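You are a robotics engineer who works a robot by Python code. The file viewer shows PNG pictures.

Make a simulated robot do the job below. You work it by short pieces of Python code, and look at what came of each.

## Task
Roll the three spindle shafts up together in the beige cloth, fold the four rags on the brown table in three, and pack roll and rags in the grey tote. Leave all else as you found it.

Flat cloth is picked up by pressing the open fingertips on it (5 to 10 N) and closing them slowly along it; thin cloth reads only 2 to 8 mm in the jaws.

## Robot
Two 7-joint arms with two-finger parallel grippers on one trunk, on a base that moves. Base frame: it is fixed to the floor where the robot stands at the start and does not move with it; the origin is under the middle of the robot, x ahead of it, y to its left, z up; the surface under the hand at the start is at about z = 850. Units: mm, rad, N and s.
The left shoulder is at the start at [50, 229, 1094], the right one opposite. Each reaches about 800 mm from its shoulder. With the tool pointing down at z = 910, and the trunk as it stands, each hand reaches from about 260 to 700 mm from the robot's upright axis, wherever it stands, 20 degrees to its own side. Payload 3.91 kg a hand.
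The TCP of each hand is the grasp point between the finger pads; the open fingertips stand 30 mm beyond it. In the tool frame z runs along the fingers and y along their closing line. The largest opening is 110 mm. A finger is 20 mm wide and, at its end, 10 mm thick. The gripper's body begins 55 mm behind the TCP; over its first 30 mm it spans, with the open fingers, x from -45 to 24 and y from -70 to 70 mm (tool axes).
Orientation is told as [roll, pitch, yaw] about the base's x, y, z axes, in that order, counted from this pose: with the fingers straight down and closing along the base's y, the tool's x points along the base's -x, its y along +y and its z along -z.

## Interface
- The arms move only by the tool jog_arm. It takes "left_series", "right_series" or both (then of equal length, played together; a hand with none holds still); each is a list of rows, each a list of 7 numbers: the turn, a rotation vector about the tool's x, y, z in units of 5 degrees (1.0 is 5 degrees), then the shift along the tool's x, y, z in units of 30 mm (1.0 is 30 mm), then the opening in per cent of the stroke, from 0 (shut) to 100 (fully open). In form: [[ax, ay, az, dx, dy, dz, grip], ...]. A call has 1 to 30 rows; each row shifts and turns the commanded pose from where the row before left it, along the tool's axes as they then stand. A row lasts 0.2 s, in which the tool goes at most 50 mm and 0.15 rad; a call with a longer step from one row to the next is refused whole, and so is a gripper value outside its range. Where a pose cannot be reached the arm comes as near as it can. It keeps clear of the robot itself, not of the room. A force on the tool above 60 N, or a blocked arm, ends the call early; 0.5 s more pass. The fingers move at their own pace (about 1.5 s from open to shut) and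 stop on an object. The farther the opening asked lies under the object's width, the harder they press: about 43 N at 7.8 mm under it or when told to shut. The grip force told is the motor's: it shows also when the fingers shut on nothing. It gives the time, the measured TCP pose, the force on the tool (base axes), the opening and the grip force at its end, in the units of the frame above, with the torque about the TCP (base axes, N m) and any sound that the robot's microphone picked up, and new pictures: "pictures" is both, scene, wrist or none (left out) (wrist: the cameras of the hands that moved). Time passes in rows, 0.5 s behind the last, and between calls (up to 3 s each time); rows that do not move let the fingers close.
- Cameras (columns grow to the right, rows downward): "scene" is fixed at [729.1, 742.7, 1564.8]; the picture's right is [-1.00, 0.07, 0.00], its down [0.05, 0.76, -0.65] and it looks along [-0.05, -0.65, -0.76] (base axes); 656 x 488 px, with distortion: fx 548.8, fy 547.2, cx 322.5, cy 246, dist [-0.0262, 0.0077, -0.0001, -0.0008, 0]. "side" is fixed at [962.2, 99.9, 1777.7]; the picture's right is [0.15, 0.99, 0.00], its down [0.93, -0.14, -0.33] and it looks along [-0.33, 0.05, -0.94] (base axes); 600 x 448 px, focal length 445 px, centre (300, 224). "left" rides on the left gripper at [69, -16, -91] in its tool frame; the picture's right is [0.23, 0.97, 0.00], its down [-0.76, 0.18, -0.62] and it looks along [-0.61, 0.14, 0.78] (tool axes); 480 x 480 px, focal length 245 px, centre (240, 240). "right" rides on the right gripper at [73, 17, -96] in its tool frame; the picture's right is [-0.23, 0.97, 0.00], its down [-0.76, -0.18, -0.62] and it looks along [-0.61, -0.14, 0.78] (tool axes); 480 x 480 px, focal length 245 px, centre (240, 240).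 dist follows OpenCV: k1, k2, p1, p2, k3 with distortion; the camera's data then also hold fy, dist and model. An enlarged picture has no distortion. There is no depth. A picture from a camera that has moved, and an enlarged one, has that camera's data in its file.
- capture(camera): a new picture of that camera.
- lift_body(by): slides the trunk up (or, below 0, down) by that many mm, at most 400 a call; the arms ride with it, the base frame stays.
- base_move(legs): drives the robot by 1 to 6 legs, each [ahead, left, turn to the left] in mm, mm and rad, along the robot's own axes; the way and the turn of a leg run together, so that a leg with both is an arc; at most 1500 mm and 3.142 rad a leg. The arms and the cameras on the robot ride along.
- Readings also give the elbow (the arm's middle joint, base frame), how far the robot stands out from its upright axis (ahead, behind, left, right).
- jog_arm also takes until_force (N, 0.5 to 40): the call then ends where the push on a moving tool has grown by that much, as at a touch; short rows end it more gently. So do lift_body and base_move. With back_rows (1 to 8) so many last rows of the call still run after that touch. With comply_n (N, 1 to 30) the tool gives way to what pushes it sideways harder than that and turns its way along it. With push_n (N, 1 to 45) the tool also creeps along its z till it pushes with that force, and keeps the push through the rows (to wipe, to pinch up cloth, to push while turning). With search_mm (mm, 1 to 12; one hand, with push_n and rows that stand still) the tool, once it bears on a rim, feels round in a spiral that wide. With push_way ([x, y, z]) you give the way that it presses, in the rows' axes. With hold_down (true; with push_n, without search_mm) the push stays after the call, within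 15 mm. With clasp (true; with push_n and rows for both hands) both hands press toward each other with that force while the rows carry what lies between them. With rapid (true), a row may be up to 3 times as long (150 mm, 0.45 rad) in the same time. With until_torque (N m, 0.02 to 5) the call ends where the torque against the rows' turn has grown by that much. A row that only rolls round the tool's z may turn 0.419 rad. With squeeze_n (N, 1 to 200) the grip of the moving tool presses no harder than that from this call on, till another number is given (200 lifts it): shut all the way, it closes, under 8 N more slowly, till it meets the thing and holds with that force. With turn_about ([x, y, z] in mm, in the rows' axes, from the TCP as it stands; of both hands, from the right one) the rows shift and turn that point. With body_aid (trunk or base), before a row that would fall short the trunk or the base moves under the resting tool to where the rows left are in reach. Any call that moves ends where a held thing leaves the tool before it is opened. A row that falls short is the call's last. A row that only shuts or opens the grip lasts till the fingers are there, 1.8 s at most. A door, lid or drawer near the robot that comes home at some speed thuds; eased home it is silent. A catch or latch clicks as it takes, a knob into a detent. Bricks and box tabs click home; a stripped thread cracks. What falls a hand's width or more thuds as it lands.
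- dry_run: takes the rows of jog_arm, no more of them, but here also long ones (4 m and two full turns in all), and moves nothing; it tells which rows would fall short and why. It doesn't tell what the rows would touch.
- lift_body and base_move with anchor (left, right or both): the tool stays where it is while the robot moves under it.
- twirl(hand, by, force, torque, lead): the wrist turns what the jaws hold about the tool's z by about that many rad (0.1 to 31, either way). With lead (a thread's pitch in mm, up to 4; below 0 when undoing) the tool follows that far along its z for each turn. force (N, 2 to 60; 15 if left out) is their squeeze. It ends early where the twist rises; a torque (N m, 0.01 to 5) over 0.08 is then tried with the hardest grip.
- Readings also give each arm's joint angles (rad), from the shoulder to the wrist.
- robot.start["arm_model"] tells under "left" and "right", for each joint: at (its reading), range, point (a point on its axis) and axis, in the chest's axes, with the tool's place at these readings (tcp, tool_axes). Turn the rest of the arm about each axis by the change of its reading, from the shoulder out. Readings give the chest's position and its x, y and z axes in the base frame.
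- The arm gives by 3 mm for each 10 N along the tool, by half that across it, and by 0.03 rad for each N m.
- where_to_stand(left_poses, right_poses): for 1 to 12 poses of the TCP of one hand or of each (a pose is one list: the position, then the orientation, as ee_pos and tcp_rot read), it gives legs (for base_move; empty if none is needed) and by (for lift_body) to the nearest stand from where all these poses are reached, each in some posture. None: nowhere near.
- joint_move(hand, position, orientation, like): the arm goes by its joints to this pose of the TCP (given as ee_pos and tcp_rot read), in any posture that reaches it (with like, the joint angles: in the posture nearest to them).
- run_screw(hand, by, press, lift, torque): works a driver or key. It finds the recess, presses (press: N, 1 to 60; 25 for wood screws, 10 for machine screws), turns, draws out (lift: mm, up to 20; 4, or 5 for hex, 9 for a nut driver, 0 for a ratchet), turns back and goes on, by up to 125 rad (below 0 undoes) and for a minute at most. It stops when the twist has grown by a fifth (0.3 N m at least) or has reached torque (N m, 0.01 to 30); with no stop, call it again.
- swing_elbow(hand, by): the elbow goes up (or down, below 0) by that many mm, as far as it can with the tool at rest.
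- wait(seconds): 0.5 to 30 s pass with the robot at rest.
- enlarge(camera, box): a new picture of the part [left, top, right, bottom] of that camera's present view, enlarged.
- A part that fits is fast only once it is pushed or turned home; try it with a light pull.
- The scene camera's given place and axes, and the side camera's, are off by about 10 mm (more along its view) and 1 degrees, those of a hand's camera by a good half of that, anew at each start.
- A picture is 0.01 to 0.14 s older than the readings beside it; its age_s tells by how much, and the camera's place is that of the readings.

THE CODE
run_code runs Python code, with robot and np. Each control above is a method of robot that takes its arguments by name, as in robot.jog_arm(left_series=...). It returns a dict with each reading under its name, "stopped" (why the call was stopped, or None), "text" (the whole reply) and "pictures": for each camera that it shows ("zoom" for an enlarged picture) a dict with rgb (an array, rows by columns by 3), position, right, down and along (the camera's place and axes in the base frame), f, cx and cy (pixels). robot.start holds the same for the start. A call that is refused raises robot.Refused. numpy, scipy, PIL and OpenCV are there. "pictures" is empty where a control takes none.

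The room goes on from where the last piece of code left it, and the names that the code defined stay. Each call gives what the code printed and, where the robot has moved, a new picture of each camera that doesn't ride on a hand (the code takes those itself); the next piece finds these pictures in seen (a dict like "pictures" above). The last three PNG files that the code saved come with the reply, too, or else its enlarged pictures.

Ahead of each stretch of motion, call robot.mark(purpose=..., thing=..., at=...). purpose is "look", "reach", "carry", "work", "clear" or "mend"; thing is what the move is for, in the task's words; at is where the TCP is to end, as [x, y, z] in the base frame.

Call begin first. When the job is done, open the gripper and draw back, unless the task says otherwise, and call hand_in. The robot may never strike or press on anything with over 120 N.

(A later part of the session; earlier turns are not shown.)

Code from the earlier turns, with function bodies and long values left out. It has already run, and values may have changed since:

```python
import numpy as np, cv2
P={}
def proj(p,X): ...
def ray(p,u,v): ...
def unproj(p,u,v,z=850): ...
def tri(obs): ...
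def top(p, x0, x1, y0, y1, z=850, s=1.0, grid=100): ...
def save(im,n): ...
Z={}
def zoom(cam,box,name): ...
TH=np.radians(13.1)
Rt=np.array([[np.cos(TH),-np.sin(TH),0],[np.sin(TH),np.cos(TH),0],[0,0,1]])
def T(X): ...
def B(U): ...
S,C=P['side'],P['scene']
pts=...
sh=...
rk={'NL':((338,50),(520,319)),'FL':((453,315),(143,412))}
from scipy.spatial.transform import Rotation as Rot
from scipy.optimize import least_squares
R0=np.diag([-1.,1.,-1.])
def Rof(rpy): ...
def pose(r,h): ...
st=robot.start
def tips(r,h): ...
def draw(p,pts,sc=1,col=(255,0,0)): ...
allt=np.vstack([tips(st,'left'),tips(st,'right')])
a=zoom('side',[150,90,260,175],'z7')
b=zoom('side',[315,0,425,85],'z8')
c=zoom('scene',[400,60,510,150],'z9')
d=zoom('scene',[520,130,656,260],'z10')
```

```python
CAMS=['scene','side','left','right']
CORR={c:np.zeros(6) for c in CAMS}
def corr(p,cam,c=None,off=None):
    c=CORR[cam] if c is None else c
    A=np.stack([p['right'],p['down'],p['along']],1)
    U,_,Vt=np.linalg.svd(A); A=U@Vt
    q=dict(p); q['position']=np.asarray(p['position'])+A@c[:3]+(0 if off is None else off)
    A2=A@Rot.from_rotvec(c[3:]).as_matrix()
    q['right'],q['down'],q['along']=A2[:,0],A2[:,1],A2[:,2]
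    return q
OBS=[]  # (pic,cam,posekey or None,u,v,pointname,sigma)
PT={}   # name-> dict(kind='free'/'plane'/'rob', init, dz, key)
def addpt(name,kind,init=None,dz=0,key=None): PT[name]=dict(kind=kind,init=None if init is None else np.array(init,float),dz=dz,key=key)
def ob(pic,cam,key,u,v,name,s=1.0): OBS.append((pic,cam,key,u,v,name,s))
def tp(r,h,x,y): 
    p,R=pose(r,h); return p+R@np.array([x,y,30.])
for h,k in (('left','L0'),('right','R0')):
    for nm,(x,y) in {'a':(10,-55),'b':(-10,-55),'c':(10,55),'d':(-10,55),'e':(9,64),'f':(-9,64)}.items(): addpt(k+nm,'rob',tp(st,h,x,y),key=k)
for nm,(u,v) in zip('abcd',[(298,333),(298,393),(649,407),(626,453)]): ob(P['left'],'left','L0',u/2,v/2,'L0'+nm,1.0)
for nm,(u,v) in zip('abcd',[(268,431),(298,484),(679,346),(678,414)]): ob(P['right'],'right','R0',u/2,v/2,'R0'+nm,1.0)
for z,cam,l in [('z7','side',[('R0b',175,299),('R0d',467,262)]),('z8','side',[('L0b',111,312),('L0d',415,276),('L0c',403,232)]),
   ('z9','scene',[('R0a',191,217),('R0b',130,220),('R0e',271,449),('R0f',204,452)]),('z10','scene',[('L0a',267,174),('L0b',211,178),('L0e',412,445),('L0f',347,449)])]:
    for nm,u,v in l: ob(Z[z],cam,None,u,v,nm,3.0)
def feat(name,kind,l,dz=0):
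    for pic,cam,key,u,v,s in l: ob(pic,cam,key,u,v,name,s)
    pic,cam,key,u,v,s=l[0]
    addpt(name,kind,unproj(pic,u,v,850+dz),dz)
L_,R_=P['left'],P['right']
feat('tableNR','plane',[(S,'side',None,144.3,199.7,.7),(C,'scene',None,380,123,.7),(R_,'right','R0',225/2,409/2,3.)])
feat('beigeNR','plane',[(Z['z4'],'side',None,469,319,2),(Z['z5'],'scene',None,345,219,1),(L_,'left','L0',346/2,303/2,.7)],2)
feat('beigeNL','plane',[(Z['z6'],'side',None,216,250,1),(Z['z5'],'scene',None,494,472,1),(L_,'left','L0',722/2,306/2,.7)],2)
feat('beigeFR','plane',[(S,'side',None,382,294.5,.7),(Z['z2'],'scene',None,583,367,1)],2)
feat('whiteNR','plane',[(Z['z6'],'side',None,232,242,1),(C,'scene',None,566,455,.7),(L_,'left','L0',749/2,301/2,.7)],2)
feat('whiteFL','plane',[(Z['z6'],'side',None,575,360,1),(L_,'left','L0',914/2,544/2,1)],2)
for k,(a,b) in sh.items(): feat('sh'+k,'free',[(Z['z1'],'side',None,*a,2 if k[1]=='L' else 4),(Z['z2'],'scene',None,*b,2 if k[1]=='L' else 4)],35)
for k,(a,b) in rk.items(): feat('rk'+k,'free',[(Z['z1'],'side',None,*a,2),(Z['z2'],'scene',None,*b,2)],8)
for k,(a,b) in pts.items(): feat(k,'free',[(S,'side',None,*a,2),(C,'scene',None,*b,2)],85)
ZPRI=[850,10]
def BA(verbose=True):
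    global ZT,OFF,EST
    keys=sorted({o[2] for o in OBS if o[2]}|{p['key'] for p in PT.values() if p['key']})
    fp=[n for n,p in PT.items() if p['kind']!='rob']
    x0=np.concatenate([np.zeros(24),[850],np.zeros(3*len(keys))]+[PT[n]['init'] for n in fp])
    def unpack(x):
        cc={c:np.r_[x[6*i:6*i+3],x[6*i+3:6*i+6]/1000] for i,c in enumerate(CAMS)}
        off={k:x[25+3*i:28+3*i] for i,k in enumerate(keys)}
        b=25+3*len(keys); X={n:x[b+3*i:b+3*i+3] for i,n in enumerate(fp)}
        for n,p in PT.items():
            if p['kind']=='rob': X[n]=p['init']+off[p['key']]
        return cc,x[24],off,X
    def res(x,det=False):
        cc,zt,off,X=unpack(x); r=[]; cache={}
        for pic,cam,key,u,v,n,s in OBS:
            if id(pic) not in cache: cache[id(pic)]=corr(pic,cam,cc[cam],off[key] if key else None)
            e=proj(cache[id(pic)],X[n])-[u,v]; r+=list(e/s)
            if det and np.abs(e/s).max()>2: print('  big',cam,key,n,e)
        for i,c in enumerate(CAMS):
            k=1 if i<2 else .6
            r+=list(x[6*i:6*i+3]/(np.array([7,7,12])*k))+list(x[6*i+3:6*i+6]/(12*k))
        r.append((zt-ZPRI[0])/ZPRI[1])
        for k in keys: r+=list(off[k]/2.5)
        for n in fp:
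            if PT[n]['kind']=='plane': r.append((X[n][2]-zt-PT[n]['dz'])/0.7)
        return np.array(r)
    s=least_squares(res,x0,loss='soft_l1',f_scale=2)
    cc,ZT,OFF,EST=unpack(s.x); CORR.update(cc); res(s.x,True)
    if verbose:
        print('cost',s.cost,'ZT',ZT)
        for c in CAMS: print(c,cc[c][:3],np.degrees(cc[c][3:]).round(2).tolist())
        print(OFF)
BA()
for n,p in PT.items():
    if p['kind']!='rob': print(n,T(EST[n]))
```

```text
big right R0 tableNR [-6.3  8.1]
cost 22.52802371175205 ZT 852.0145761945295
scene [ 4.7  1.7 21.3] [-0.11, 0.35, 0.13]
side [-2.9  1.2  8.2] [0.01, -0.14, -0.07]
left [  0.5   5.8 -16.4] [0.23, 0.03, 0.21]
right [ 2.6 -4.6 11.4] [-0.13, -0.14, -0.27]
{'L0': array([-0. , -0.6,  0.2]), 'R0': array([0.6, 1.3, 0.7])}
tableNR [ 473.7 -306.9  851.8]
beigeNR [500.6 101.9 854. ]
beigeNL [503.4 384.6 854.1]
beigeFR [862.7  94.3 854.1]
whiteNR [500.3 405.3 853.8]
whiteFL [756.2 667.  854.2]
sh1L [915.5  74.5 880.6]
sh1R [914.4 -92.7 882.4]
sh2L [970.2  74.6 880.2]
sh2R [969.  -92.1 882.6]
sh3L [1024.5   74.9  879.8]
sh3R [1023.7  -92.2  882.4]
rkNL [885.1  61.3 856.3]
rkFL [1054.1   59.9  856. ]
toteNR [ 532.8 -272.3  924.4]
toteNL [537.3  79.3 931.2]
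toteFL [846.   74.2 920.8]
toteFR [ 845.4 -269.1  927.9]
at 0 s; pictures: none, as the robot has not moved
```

```python
AM=st['arm_model']
def fk(h,q):
    m=AM[h]; R=np.eye(3); t=np.zeros(3); ps=[]; ax=[]
    for i in range(7):
        a=np.array(m['axis'][i]); a=a/np.linalg.norm(a); p=np.array(m['point'][i])
        ps.append(R@p+t); ax.append(R@a)
        Ri=Rot.from_rotvec(a*(q[i]-m['at'][i])).as_matrix()
        t=R@(p-Ri@p)+t; R=R@Ri
    return R@np.array(m['tcp'])+t, R@np.array(m['tool_axes']).T, np.array(ps), np.array(ax)
def ik(h,p,R,q0):
    rg=np.array(AM[h]['range']); q0=np.clip(q0,rg[:,0]+.06,rg[:,1]-.06)
    def f(q):
        a,b,_,_=fk(h,q); return np.r_[a-p,Rot.from_matrix(b@R.T).as_rotvec()*300,(q-q0)*1.0]
    s=least_squares(f,q0,bounds=(rg[:,0]+.05,rg[:,1]-.05)); return s.x,np.linalg.norm(s.fun[:6]),fk(h,s.x)[2][3]
def Rz(a): return Rot.from_euler('z',a).as_matrix()
def ori(yaw,tu=0,tv=0):
    """tool orientation in table frame; yaw deg; tu>0: fingers point to +u; tv>0: fingers point to +v"""
    return Rot.from_euler('y',-tu,degrees=True).as_matrix()@Rot.from_euler('x',tv,degrees=True).as_matrix()@Rz(np.radians(yaw))@R0
q0={h:np.array(st[h+'_joint angles']) for h in ('left','right')}
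for ur in (270,300,320):
  for tu in (10,20,25,30):
    R=ori(-90,tu); p=np.array([1024,-9,881.])-23*R[:,2]
    q,e,el=ik('right',p-[ur,200,1094],R,q0['right']); print(ur,tu,round(e,1),q.round(2).tolist(),el)
for ur in (230,270,300):
  for h,v in (('left',110),('right',-110)):
    q,e,el=ik(h,np.array([502-ur,v,884-1094]),ori(-90),q0[h]); print(ur,h,round(e,1),q.round(2).tolist(),el)
def rpy(R): return Rot.from_matrix(R@R0.T).as_euler('xyz')
def P6(U,R): return list(B(U))+list(rpy(Rt@R))
R=ori(-90,25)
print(robot.where_to_stand(right_poses=[P6(np.array([1024,-9,881.])-23*R[:,2],R),P6([600,240,890],ori(-90)),P6([502,130,884],ori(-90))],left_poses=[P6([502,355,884],ori(-90)),P6([860,355,884],ori(-90))])['text'])
```

```text
270 10 47.6 [1.56, 0.03, -1.56, 0.13, -1.6, 1.31, -1.47] [ 360.5 -219.8   -3.1]
270 20 17.5 [1.55, 0.03, -1.62, 0.13, -1.56, 1.17, -1.46] [ 360.4 -219.3   -7.3]
270 25 2.9 [1.54, 0.03, -1.65, 0.13, -1.54, 1.09, -1.46] [ 360.3 -219.3  -10.2]
270 30 0.0 [1.54, 0.23, -1.65, 0.54, -1.69, 1.01, -1.21] [ 356.1 -280.9   -9.8]
300 10 22.1 [1.57, 0.03, -1.61, 0.13, -1.55, 1.35, -1.47] [ 360.5 -219.3   -2.3]
300 20 0.0 [1.57, 0.21, -1.65, 0.49, -1.61, 1.2, -1.27] [ 357.5 -272.9   -2.4]
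300 25 0.0 [1.56, 0.32, -1.64, 0.72, -1.71, 1.12, -1.12] [ 350.4 -307.9   -4.7]
300 30 0.0 [1.54, 0.4, -1.61, 0.88, -1.84, 1.06, -1.01] [ 343.2 -331.   -11.1]
320 10 5.1 [1.57, 0.03, -1.64, 0.13, -1.52, 1.38, -1.47] [ 360.5 -219.2   -1.8]
320 20 0.0 [1.57, 0.34, -1.64, 0.76, -1.67, 1.21, -1.12] [ 349.2 -312.7   -0.8]
320 25 0.0 [1.55, 0.42, -1.61, 0.92, -1.78, 1.14, -1.01] [ 341.7 -335.8   -5.8]
320 30 0.0 [1.52, 0.48, -1.57, 1.04, -1.91, 1.09, -0.92] [ 334.2 -353.6  -14.6]
230 left 12.3 [-1.1, 2.52, 1.05, 2.44, 1.65, -1.12, 0.13] [287.8 396.6 109.2]
230 right 0.0 [1.52, 0.68, -1.61, 2.42, -1.65, 1.55, 0.17] [ 302.8 -409.1  -12.7]
270 left 31.4 [-1.1, 2.52, 1.06, 2.46, 1.7, -1.12, 0.13] [287.7 396.5 109.5]
270 right 19.0 [1.73, 0.59, -1.81, 2.46, -1.57, 1.38, 0.28] [ 315.7 -385.3   38.2]
300 left 55.5 [-1.1, 2.52, 1.08, 2.46, 1.76, -1.13, 0.11] [287.7 396.4 109.7]
300 right 39.5 [1.87, 0.46, -1.93, 2.46, -1.5, 1.25, 0.36] [ 325.  -351.1   77.5]
legs: None
by: None
at 0 s; pictures: scene, side
```

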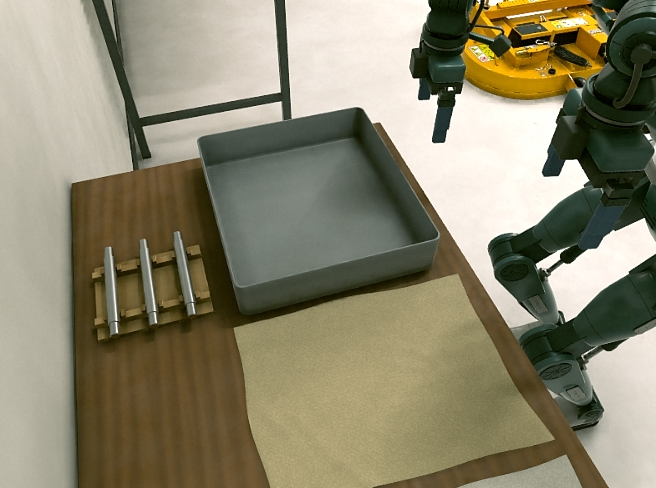

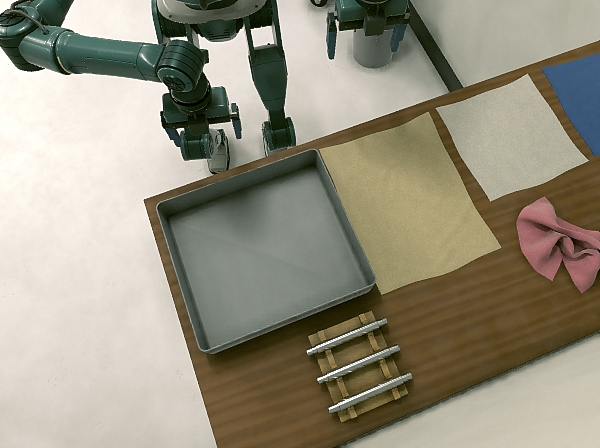

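```python
from scipy.interpolate import PchipInterpolator, CubicSpline
LAST=dict(st); GRIP={'left':100.,'right':100.}
def upd(r):
    for k,v in r.items():
        if k not in('pictures','text'): LAST[k]=v
    return r
def cur(h):
    p,R=pose(LAST,h); return T(p),Rt.T@R
def show(r,hs=('left','right')):
    s=f"t={r.get('t')} stopped={r.get('stopped')}"
    for h in hs:
        p,R=cur(h); z=R[:,2]; yaw=np.degrees(np.arctan2(-R[1,0],-R[0,0]))
        s+=f"\n {h}: {p} yaw {yaw:.1f} tu {np.degrees(np.arcsin(z[0])):.1f} tv {np.degrees(np.arcsin(z[1])):.1f} F {T(LAST[h+'_force'])} open {LAST[h+'_opening']} gf {LAST[h+'_finger_force']} elbow {T(LAST[h+'_elbow'])}"
    known=('t:','left_','right_','trunk','robot x','stands','chest')
    ex=[l for l in r['text'].split('\n') if not l.startswith(known)]
    print(s,ex if ex else '')
def robot_at():
    x,y,a=LAST['robot x, y, heading']; return T([x,y,0])[:2],np.degrees(a-TH)
def leg_to(u,v,dyaw=0):
    x,y,a=LAST['robot x, y, heading']; g=B([u,v,0])[:2]; w=TH+np.radians(dyaw)-a
    d=Rz(-a)[:2,:2]@(g-[x,y])
    if abs(w)>1e-4: d=np.linalg.solve(np.array([[np.sin(w),-(1-np.cos(w))],[1-np.cos(w),np.sin(w)]])/w,d)
    return [float(d[0]),float(d[1]),float(w)]
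def mark(purpose,thing,U): robot.mark(purpose=purpose,thing=thing,at=[float(x) for x in B(U)])
def dense(h,wps,start=None):
    """wps: list of (pos,R or None,opening mm or None) in table frame"""
    p,R=cur(h) if start is None else start
    ps=[p];Rs=[R];gs=[GRIP[h]*1.1]
    for w in wps:
        ps.append(np.array(w[0],float) if w[0] is not None else ps[-1]); Rs.append(w[1] if len(w)>1 and w[1] is not None else Rs[-1]); gs.append(w[2] if len(w)>2 and w[2] is not None else gs[-1])
    return np.array(ps),Rs,np.array(gs)
def plan(W,step=40,rstep=0.12,n=None,ease=True,lin=False):
    D={h:dense(h,w) for h,w in W.items()}
    m=len(next(iter(W.values())))
    seg=np.zeros(m)
    for h,(ps,Rs,gs) in D.items():
        for i in range(m):
            seg[i]=max(seg[i],np.linalg.norm(ps[i+1]-ps[i])/step,np.linalg.norm(Rot.from_matrix(Rs[i].T@Rs[i+1]).as_rotvec())/rstep,1e-3)
    s=np.r_[0,np.cumsum(seg)]
    N=n or int(np.ceil(s[-1]*1.08+(2 if ease else 0)))
    while True:
        w=np.ones(N)
        if ease and N>=4: w[0]=w[-1]=.35; w[1]=w[-2]=.75
        t=np.cumsum(w)/w.sum()*s[-1]; out={}; ok=True
        for h,(ps,Rs,gs) in D.items():
            pp=np.stack([np.interp(t,s,ps[:,k]) for k in range(3)],1) if lin else PchipInterpolator(s,ps)(t)
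            gg=np.interp(t,s,gs); rows=[]; p,R=ps[0],Rs[0]
            for k in range(N):
                i=min(np.searchsorted(s,t[k],'right')-1,m-1); f=(t[k]-s[i])/seg[i]
                Rn=Rs[i]@Rot.from_rotvec(f*Rot.from_matrix(Rs[i].T@Rs[i+1]).as_rotvec()).as_matrix()
                a=Rot.from_matrix(R.T@Rn).as_rotvec(); d=R.T@(pp[k]-p)
                if np.linalg.norm(a)>.148 or np.linalg.norm(d)>49: ok=False
                rows.append([float(x) for x in np.r_[np.degrees(a)/5,d/30,np.clip(gg[k]/1.1,0,100)]]); p,R=pp[k],Rn
            out[h+'_series']=rows
        if ok: return out
        N+=1
def dry(W,**k):
    o=plan(W,**k); r=robot.dry_run(**{a:b[:30] for a,b in o.items()}); print(len(next(iter(o.values()))),'rows:',r['text'])
def go(W,step=40,rstep=0.12,n=None,ease=True,lin=False,hold=0,quiet=False,**kw):
    o=plan(W,step,rstep,n,ease,lin)
    for a in o: o[a]+= [[0,0,0,0,0,0,o[a][-1][6]]]*hold
    N=len(next(iter(o.values())))
    for i in range(0,N,30):
        r=upd(robot.jog_arm(**{a:b[i:i+30] for a,b in o.items()},**kw))
        for a,b in o.items(): GRIP[a[:-7]]=b[min(i+29,N-1)][6]
        if r['stopped']: break
    if not quiet: show(r,list(W))
    return r
def grip(G,rows=1,**kw):
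    o={h+'_series':[[0,0,0,0,0,0,float(GRIP[h]+(g/1.1-GRIP[h])*(k+1)/rows)] for k in range(rows)] for h,g in G.items()}
    r=upd(robot.jog_arm(**o,**kw))
    for h,g in G.items(): GRIP[h]=g/1.1
    show(r,list(G)); return r
def cap(c): return robot.capture(camera=c)['pictures'][c]
def topT(p,cam,u0,u1,v0,v1,z=854,s=2.0,grid=50,off=None):
    q=corr(p,cam,off=off); us=np.arange(u1,u0,-1/s); vs=np.arange(v1,v0,-1/s)
    V,U=np.meshgrid(vs,us); uv=proj(q,B(np.stack([U,V,np.full_like(U,z)],-1))).astype(np.float32)
    im=cv2.remap(np.ascontiguousarray(p['rgb']),uv[...,0]-0.5,uv[...,1]-0.5,cv2.INTER_CUBIC)
    if grid:
        ov=im.copy()
        for x in np.arange(np.ceil(u0/grid)*grid,u1,grid): r=int((u1-x)*s); cv2.line(ov,(0,r),(im.shape[1],r),(0,255,255),1)
        for y in np.arange(np.ceil(v0/grid)*grid,v1,grid): c=int((v1-y)*s); cv2.line(ov,(c,0),(c,im.shape[0]),(0,255,255),1)
        im=cv2.addWeighted(im,0.75,ov,0.25,0)
        for x in np.arange(np.ceil(u0/grid)*grid,u1,grid): cv2.putText(im,str(int(x)),(2,int((u1-x)*s)-2),0,0.4,(255,0,0),1)
        for y in np.arange(np.ceil(v0/grid)*grid,v1,grid): cv2.putText(im,str(int(y)),(int((v1-y)*s)+2,12),0,0.4,(255,0,0),1)
    return im
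def big(p,s=2): return cv2.resize(np.ascontiguousarray(p['rgb']),None,fx=s,fy=s,interpolation=cv2.INTER_CUBIC)
lg=leg_to(308,238); print(lg)
mark('reach','spindle shaft',[915,-9,904])
r=upd(robot.base_move(legs=[lg])); show(r); print(robot_at(),LAST['stands out'],LAST['chest position'])
L1=cap('left'); R1=cap('right'); ST1=dict(LAST)
save(np.hstack([big(L1),big(R1)]),'h')
```

```text
[282.3674664650993, 271.7061566319536, 0.22763813201125715]
t=2.8 stopped=None
 left: [ 709.7  536.6 1114.7] yaw 0.0 tu -0.3 tv -0.1 F [-0.2  0.  -0.1] open 109.9 gf 0.2 elbow [ 452.5  691.4 1289.4]
 right: [ 792.8  218.5 1015.2] yaw 0.2 tu 0.1 tv -0.1 F [ 0.4  0.4 -0.3] open 109.9 gf 0.0 elbow [ 659.   -48.6 1161.1] 
(array([310.3, 234.2]), np.float64(0.02073350849585308)) [530.0, 300.0, 530.0, 340.0] [250.3, 303.0, 1094.2]
at 3 s; pictures: scene, side, h.png
```

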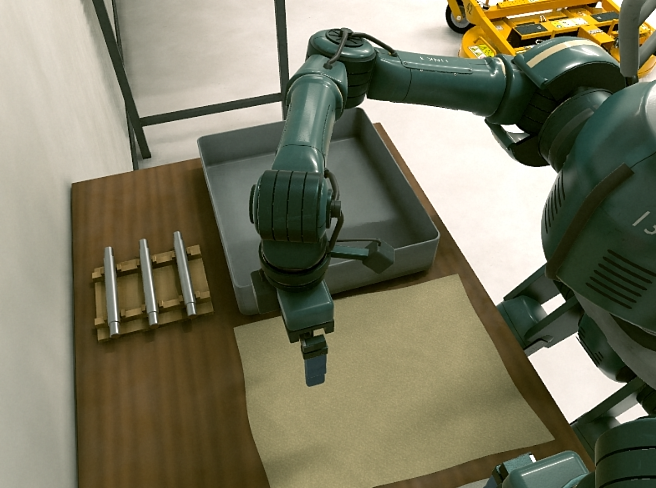

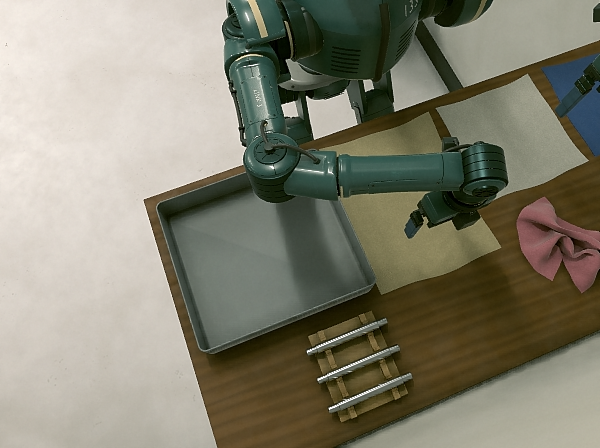

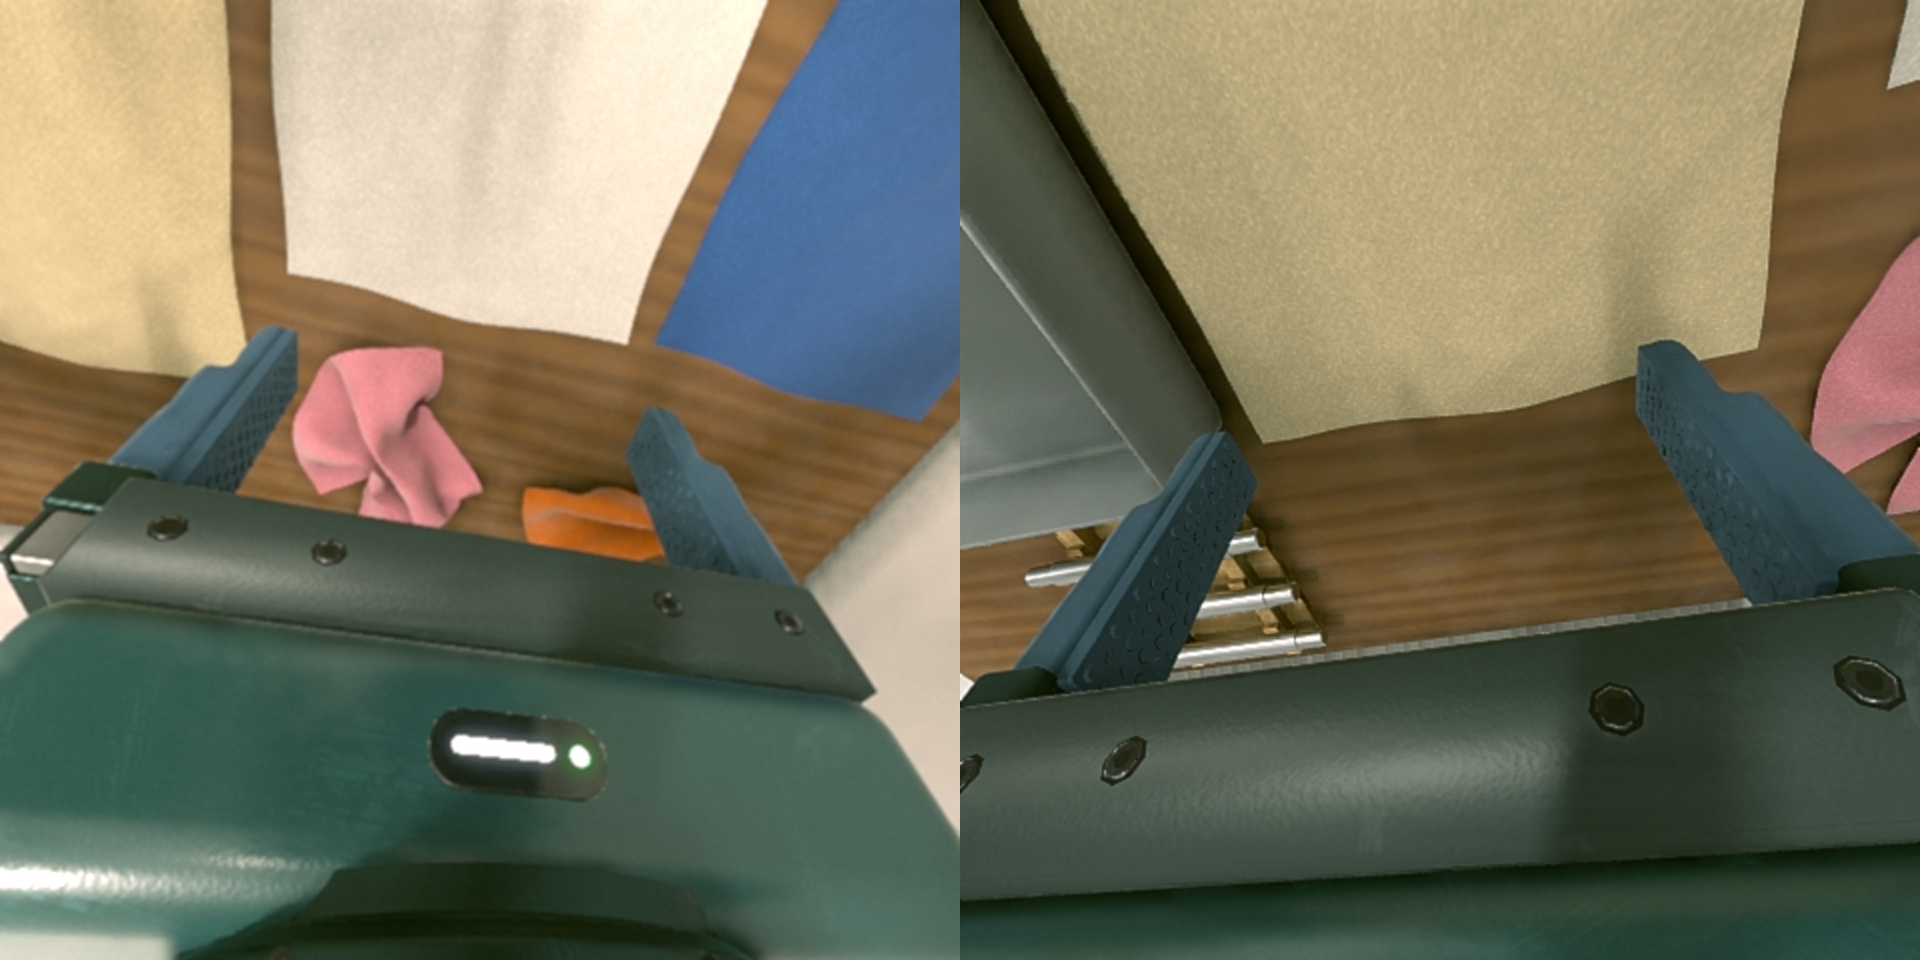

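```python
def obs(name,l):
    for pic,cam,key,u,v,s in l: ob(pic,cam,key,u,v,name,s)
feat('whiteFR','plane',[(Z['z3'],'side',None,249,100,1),(L1,'left','L1',287/2,274/2,.7),(R1,'right','R1',926/2,88/2,1)],2)
obs('whiteFL',[(L1,'left','L1',628/2,345/2,.7)])
feat('blueFR','plane',[(Z['z6'],'side',None,589,351,1.5),(L1,'left','L1',656/2,345/2,.7)],2)
feat('beigeFL','plane',[(Z['z3'],'side',None,284,249,1),(R1,'right','R1',800/2,348/2,.7)],2)
obs('beigeFR',[(R1,'right','R1',303/2,443/2,.7)])
feat('pinkA','free',[(Z['z3'],'side',None,423,86,1.5),(L1,'left','L1',442/2,349/2,.7)],2)
feat('pinkB','free',[(Z['z3'],'side',None,447,355,1.5),(L1,'left','L1',318/2,494/2,.7),(R1,'right','R1',927/2,515/2,1)],2)
for n,(u,v) in {'sh1L':(302,541),'sh2L':(333,594),'sh3L':(364,638),'sh1R':(68,579)}.items(): obs(n,[(R1,'right','R1',u/2,v/2,1)])
BA()
for n,p in PT.items():
    if p['kind']!='rob': print(n,T(EST[n]))
cl=corr(L1,'left')
for nm,(u,v) in {'blueFL':(921,422),'wall1':(805,585),'wall2':(959,428),'pinkD':(482,489),'orange':(524,489)}.items(): print(nm,T(unproj(cl,u/2,v/2,854)))
save(topT(L1,'left',480,1120,300,1100,s=1.3),'t')
```

```text
big right R0 tableNR [-3.9  9.9]
  big side None pinkB [ 4. -2.]
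  big left L1 pinkB [-0.5  2.2]
  big right R1 pinkB [-20.3 -11.5]
cost 99.26010896542401 ZT 851.351759389502
scene [ 5.4  2.9 20.3] [-0.07, 0.25, 0.19]
side [-4.4 -1.7  7. ] [-0.22, -0.02, -0.06]
left [  0.9   5.2 -17.1] [-0.03, -0.06, 0.12]
right [ 4.7 -2.9 11.9] [0.62, -0.91, -0.41]
{'L0': array([ 0. , -0. , -0.6]), 'L1': array([-1.2, -2.7,  1.7]), 'R0': array([1.2, 1.5, 0.3]), 'R1': array([ 1.1,  1.7, -0.4])}
tableNR [ 474.4 -307.3  851.2]
beigeNR [501.7 102.1 853.4]
beigeNL [504.4 385.1 853.4]
beigeFR [863.8  94.3 853.4]
whiteNR [501.3 405.8 853.1]
whiteFL [758.5 668.5 853.6]
sh1L [916.9  75.2 880.4]
sh1R [914.9 -93.4 883.5]
sh2L [971.4  74.6 879.7]
sh2R [970.3 -92.4 882.3]
sh3L [1025.9   75.1  879.3]
sh3R [1025.1  -92.5  882.2]
rkNL [886.4  61.4 856. ]
rkFL [1055.7   60.   855.7]
toteNR [ 533.6 -272.3  924.3]
toteNL [538.   79.5 930.5]
toteFL [847.   74.4 920.4]
toteFR [ 846.3 -269.5  927.9]
whiteFR [763.7 406.2 853.6]
blueFR [754.1 689.7 853.3]
beigeFL [865.6 375.8 853.1]
pinkA [797.3 526.1 852.2]
pinkB [967.8 434.8 864.5]
blueFL [768.7 950.7 854. ]
wall1 [985.8 989.1 854. ]
wall2 [766.3 988.4 854. ]
pinkD [929.5 591.5 854. ]
orange [920.4 631.4 854. ]
at 3 s; pictures: t.png
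```

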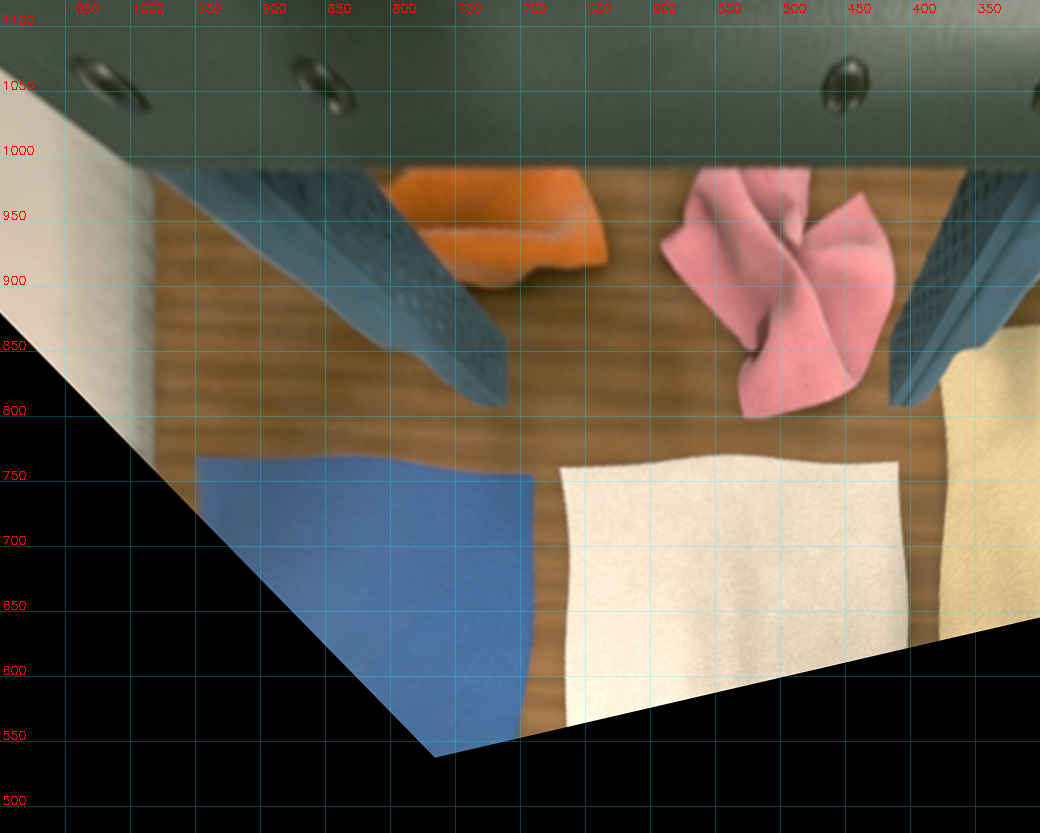

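```python
OBS[:]=[o for o in OBS if not(o[2]=='R1' and o[5]=='pinkB') and not (o[2]=='R0' and o[5]=='tableNR')]
BA()
W={'right':[([880,80,1005],ori(-60),60),([915,-9,950],ori(-90),40)]}
dry(W)
mark('reach','spindle shaft',[915,-9,904])
r=go(W)
R2=cap('right'); ST2=dict(LAST)
a=zoom('scene',[90,200,250,350],'z11')
save(np.hstack([draw(corr(R2,'right'),[EST[k] for k in EST if k.startswith('sh')]+list(tips(LAST,'right')),2)]),'h')
```

```text
cost 23.32814797402411 ZT 851.3890732110635
scene [ 4.9  2.  18.8] [-0.14, 0.27, 0.19]
side [-2.4  1.2  5.7] [-0.05, -0.12, -0.09]
left [  0.6   5.6 -16.6] [0.15, 0.03, 0.14]
right [ 2.1 -3.7 11.5] [0.25, 0.03, -0.09]
{'L0': array([0.2, 0.5, 0.2]), 'L1': array([-1.1, -1. , -0. ]), 'R0': array([1.1, 1.5, 0.1]), 'R1': array([ 0.5, -0.4,  0.6])}
17 rows: every row is in reach
t=7.3 stopped=None
 right: [914.2  -9.1 951. ] yaw -89.9 tu -0.0 tv 0.2 F [0.2 0.5 0.1] open 41.3 gf 0.1 elbow [ 638.3 -129.1 1123.8] ["right joints allow a turn about the tool's z of: [4.014, -1.92]"]
z11 (489, 656, 3) 1774.7 822.6 149.8
at 7 s; pictures: scene, side, z11.png, h.png
```

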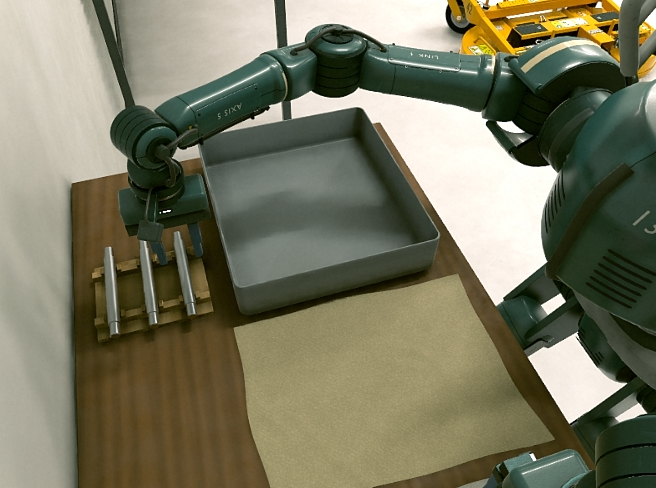

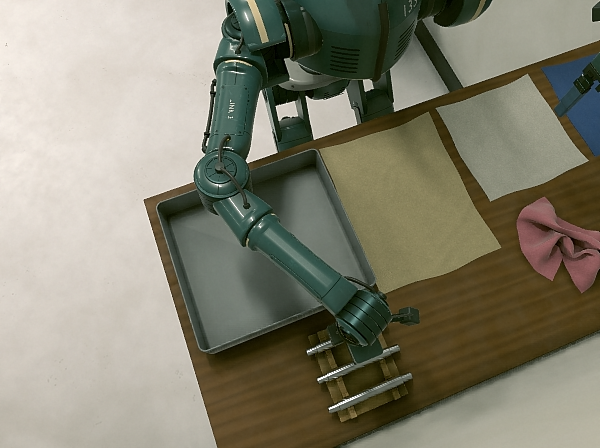

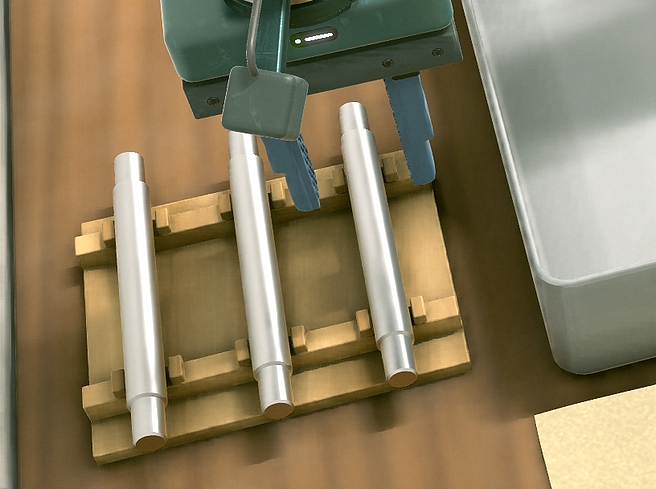

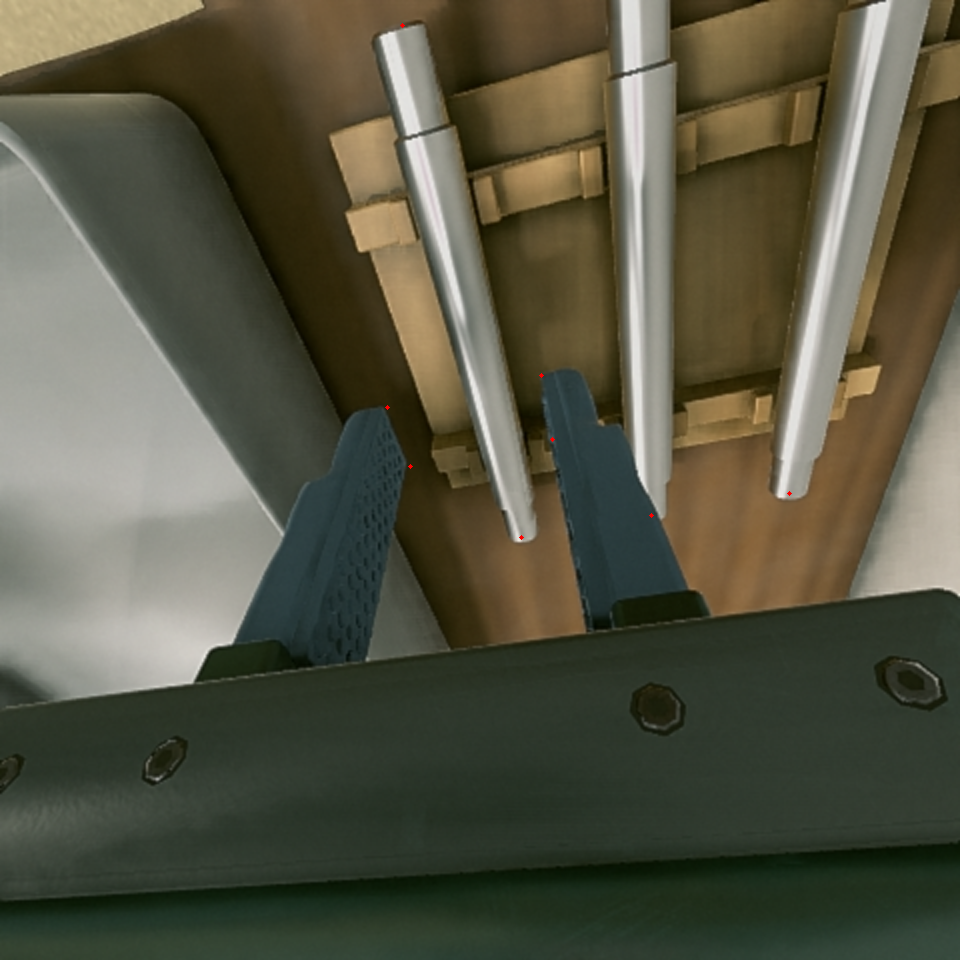

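```python
r=go({'right':[([915.5,-8.5,903],ori(-90),34)]},step=25)
r=grip({'right':8})
print(LAST['right_opening'],LAST['right_finger_force'])
if 12<LAST['right_opening']<24:
    mark('carry','spindle shaft',[728,235,886])
    r=go({'right':[([915,-8,945],),([900,50,985],),([800,200,965],),([730,235,920],),([728,235,896],)]},step=38)
    R3=cap('right'); a=zoom('scene',[220,250,420,440],'z')
    save(draw(corr(R3,'right'),list(tips(LAST,'right')),2),'h')
```

```text
t=8.9 stopped=None
 right: [915.6  -8.6 902.9] yaw -90.0 tu -0.2 tv -0.2 F [0.6 0.2 0.2] open 34.3 gf 0.1 elbow [ 640.7 -127.6 1102.1] ["right joints allow a turn about the tool's z of: [4.014, -1.92]"]
t=9.6 stopped=None
 right: [915.9  -8.6 902.9] yaw -90.0 tu -0.1 tv -0.2 F [1.9 0.6 0.4] open 16.5 gf 31.9 elbow [ 640.7 -127.6 1102.1] ["right joints allow a turn about the tool's z of: [4.014, -1.92]"]
16.5 31.9
t=12.8 stopped=None
 right: [728.1 235.9 895.7] yaw -90.0 tu -0.1 tv -0.3 F [ 0.2  0.3 -2.8] open 16.5 gf 31.7 elbow [ 664.9  -55.1 1114.1] ["right joints allow a turn about the tool's z of: [3.142, -2.793]"]
z (489, 656, 3) 1401.7 334.0 -10.4
at 13 s; pictures: scene, side, z.png, h.png
```

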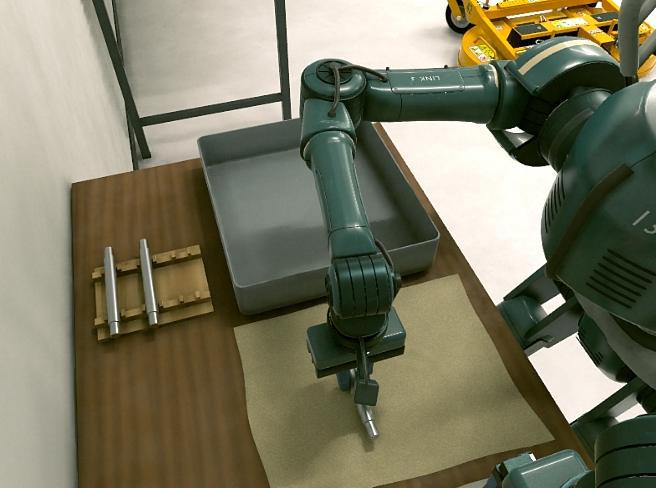

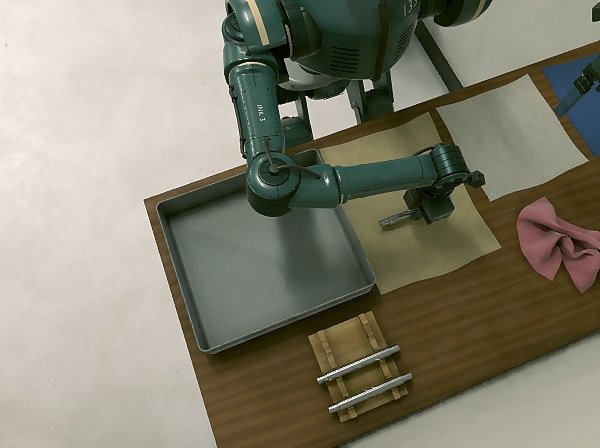

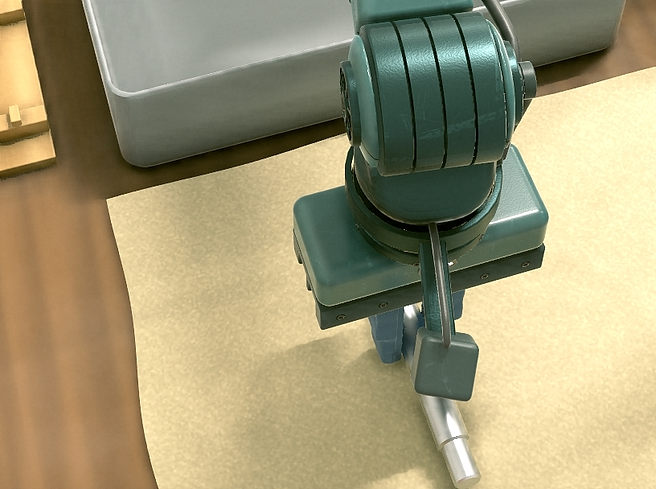

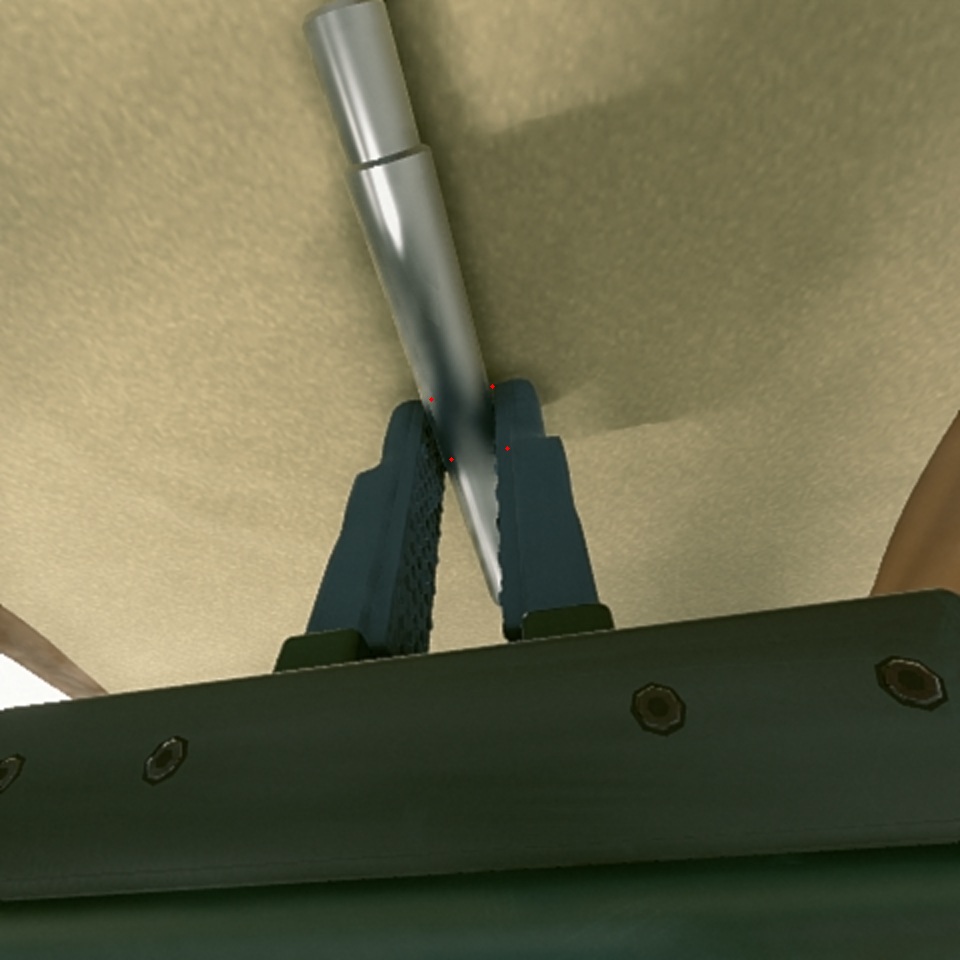

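```python
r=go({'right':[([728,235.5,880],ori(-90))]},step=3,ease=False,until_force=3)
zs=cur('right')[0][2]
if r['stopped']:
    mark('clear','spindle shaft',[728,235,920])
    r=grip({'right':24},rows=2)
    mark('reach','spindle shaft',[966,-9,903])
    Rg=ori(-90,10); g=np.array([970.5,-8.5,880.5])-22.5*Rg[:,2]
    r=go({'right':[([728,235,915],ori(-90),24),([770,205,960],None,28),([900,60,985],None,34),(g-35*Rg[:,2],Rg,34)]},step=40)
    R3=cap('right'); a=zoom('scene',[220,300,420,488],'z')
    save(draw(corr(R3,'right'),[EST[k] for k in EST if k.startswith('sh')]+list(tips(LAST,'right')),2),'h')
```

```text
t=14.7 stopped=stopped in row 6 (right hand): the force on the tool changed by as much as was asked; the commanded pose now lies on the row's line, as far along as the tool got
 right: [728.2 234.7 883.8] yaw -90.0 tu -0.0 tv 0.1 F [ 0.5  0.2 -2.2] open 16.5 gf 32.1 elbow [ 664.3  -57.4 1107.1] ["right joints allow a turn about the tool's z of: [3.142, -2.793]", "stopped in row 6 (right hand): the force on the tool changed by as much as was asked; the commanded pose now lies on the row's line, as far along as the tool got"]
t=16.1 stopped=None
 right: [728.4 234.7 883.5] yaw -90.0 tu 0.1 tv 0.2 F [0.5 1.2 2.3] open 24.3 gf 0.0 elbow [ 663.9  -58.  1107.1] ["right joints allow a turn about the tool's z of: [3.142, -2.793]"]
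t=19.2 stopped=None
 right: [959.7  -8.8 937. ] yaw -89.8 tu 9.9 tv -0.2 F [-0.2  0.4 -0.2] open 34.0 gf 0.0 elbow [ 646.  -114.4 1114.1] ["right joints allow a turn about the tool's z of: [4.014, -1.745]"]
z (489, 656, 3) 1412.2 334.0 -139.6
at 19 s; pictures: scene, side, z.png, h.png
```

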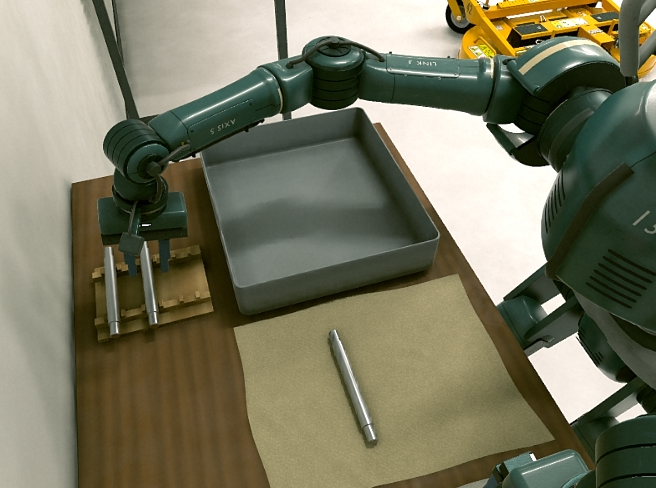

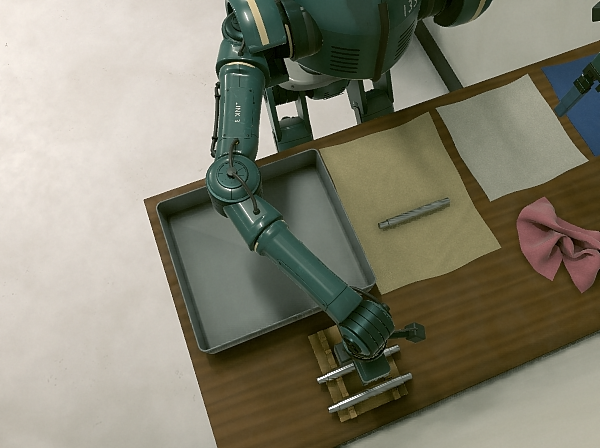

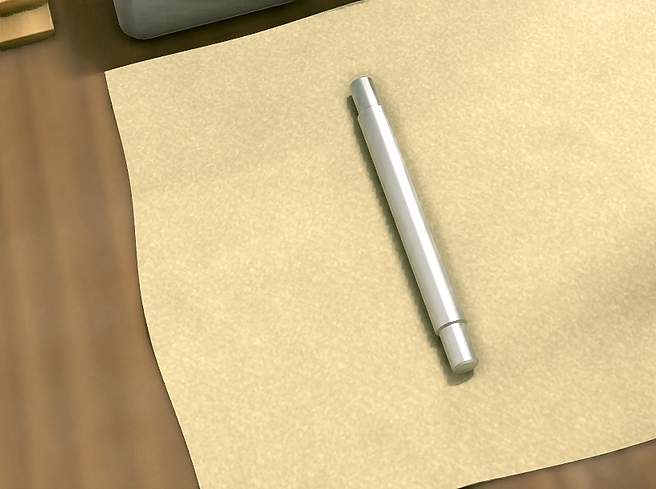

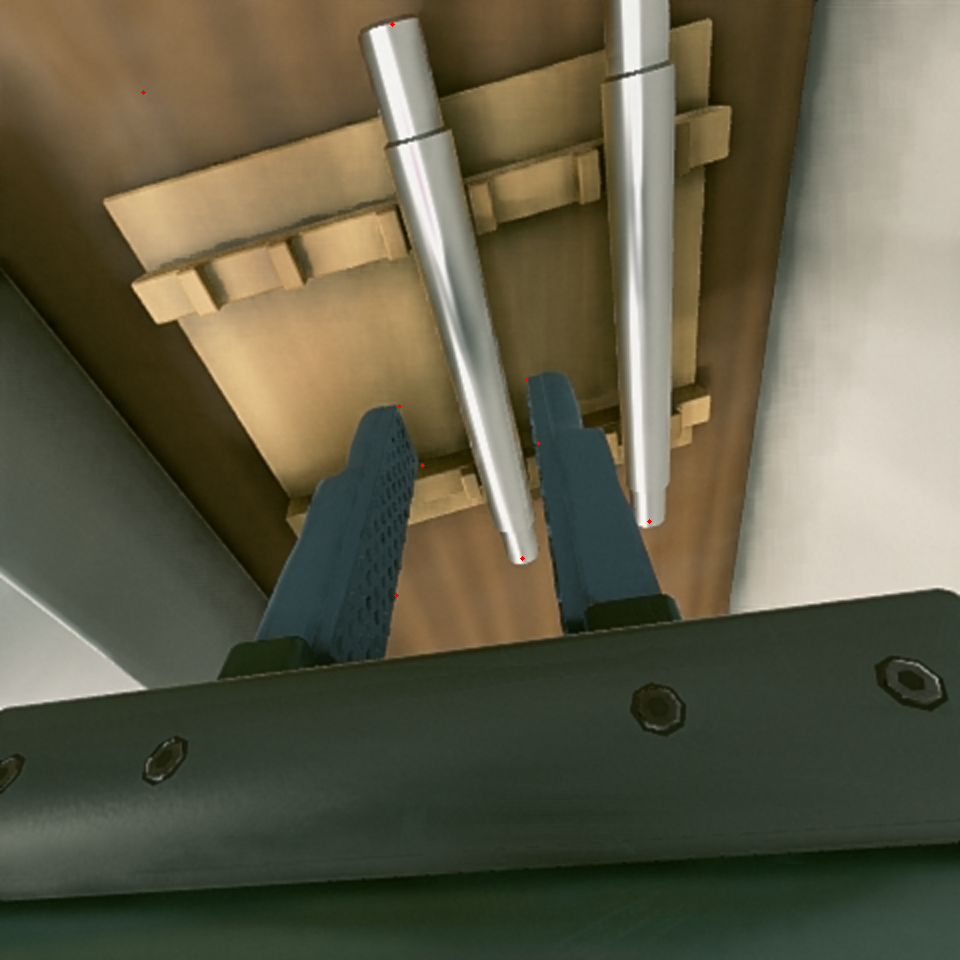

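```python
def U(p,cam,u,v,z=854): return T(unproj(corr(p,cam),u,v,z))
print(U(Z['z'],'scene',465,366,862),U(Z['z'],'scene',360,84,862))
def fetch(g,Rg,u):
    go({'right':[(g,Rg,34)]},step=25,quiet=True)
    grip({'right':8})
    assert 12<LAST['right_opening']<24
    mark('carry','spindle shaft',[u,235,884])
    go({'right':[(g+[-3,0,42],),([g[0]-35,55,985],),([u+55,205,960],ori(-90)),([u+1,235,918],),([u,235,892],)]},step=38)
    r=go({'right':[([u,235,880],ori(-90))]},step=3,ease=False,until_force=3)
    mark('clear','spindle shaft',[u,235,915])
    grip({'right':23},rows=2)
fetch(g,Rg,760)
Rg=ori(-90,20); g=np.array([1025,-8.5,880.5])-22.5*Rg[:,2]
mark('reach','spindle shaft',g)
W={'right':[([760,235,915],ori(-90),23),([805,205,960],None,28),([940,60,980],ori(-90,14),34),(g-35*Rg[:,2],Rg,34)]}
dry({'right':W['right']+[(g,)]})
r=go(W,step=40)
R3=cap('right'); a=zoom('scene',[220,300,420,488],'z')
save(draw(corr(R3,'right'),[EST[k] for k in EST if k.startswith('sh')]+list(tips(LAST,'right')),2),'h')
```

```text
[729.5 318.7 862. ] [728.6 150.9 862. ]
t=21.1 stopped=None
 right: [966.9  -8.9 902.9] yaw -90.3 tu 10.1 tv 0.2 F [1.2 0.1 0.7] open 16.5 gf 37.1 elbow [ 649.5 -108.1 1098.1] ["right joints allow a turn about the tool's z of: [4.189, -1.745]"]
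t=24.4 stopped=None
 right: [759.9 235.8 891.4] yaw -89.8 tu -0.1 tv -0.2 F [ 0.5  0.1 -2.6] open 16.5 gf 36.5 elbow [ 666.6  -48.2 1105. ] ["right joints allow a turn about the tool's z of: [3.316, -2.618]"]
t=26.0 stopped=stopped in row 5 (right hand): the force on the tool changed by as much as was asked; the commanded pose now lies on the row's line, as far along as the tool got
 right: [760.2 234.8 883.8] yaw -90.2 tu -0.1 tv -0.1 F [ 0.4  0.3 -1.4] open 16.5 gf 36.8 elbow [ 666.   -49.3 1102. ] ["right joints allow a turn about the tool's z of: [3.316, -2.618]", "stopped in row 5 (right hand): the force on the tool changed by as much as was asked; the commanded pose now lies on the row's line, as far along as the tool got"]
t=26.7 stopped=None
 right: [760.3 234.9 884.2] yaw -90.2 tu -0.1 tv -0.1 F [0.5 0.2 0.3] open 23.0 gf 0.1 elbow [ 666.   -49.3 1102. ] ["right joints allow a turn about the tool's z of: [3.316, -2.618]"]
14 rows: every row is in reach
t=29.8 stopped=None
 right: [1004.5   -9.2  934.3] yaw -89.8 tu 20.3 tv 0.1 F [-0.7  0.6  0.3] open 34.8 gf 0.1 elbow [ 652.4  -99.7 1106.1] ["right joints allow a turn about the tool's z of: [4.189, -1.745]"]
z (489, 656, 3) 1412.2 334.0 -139.6
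at 30 s; pictures: scene, side, z.png, h.png
```

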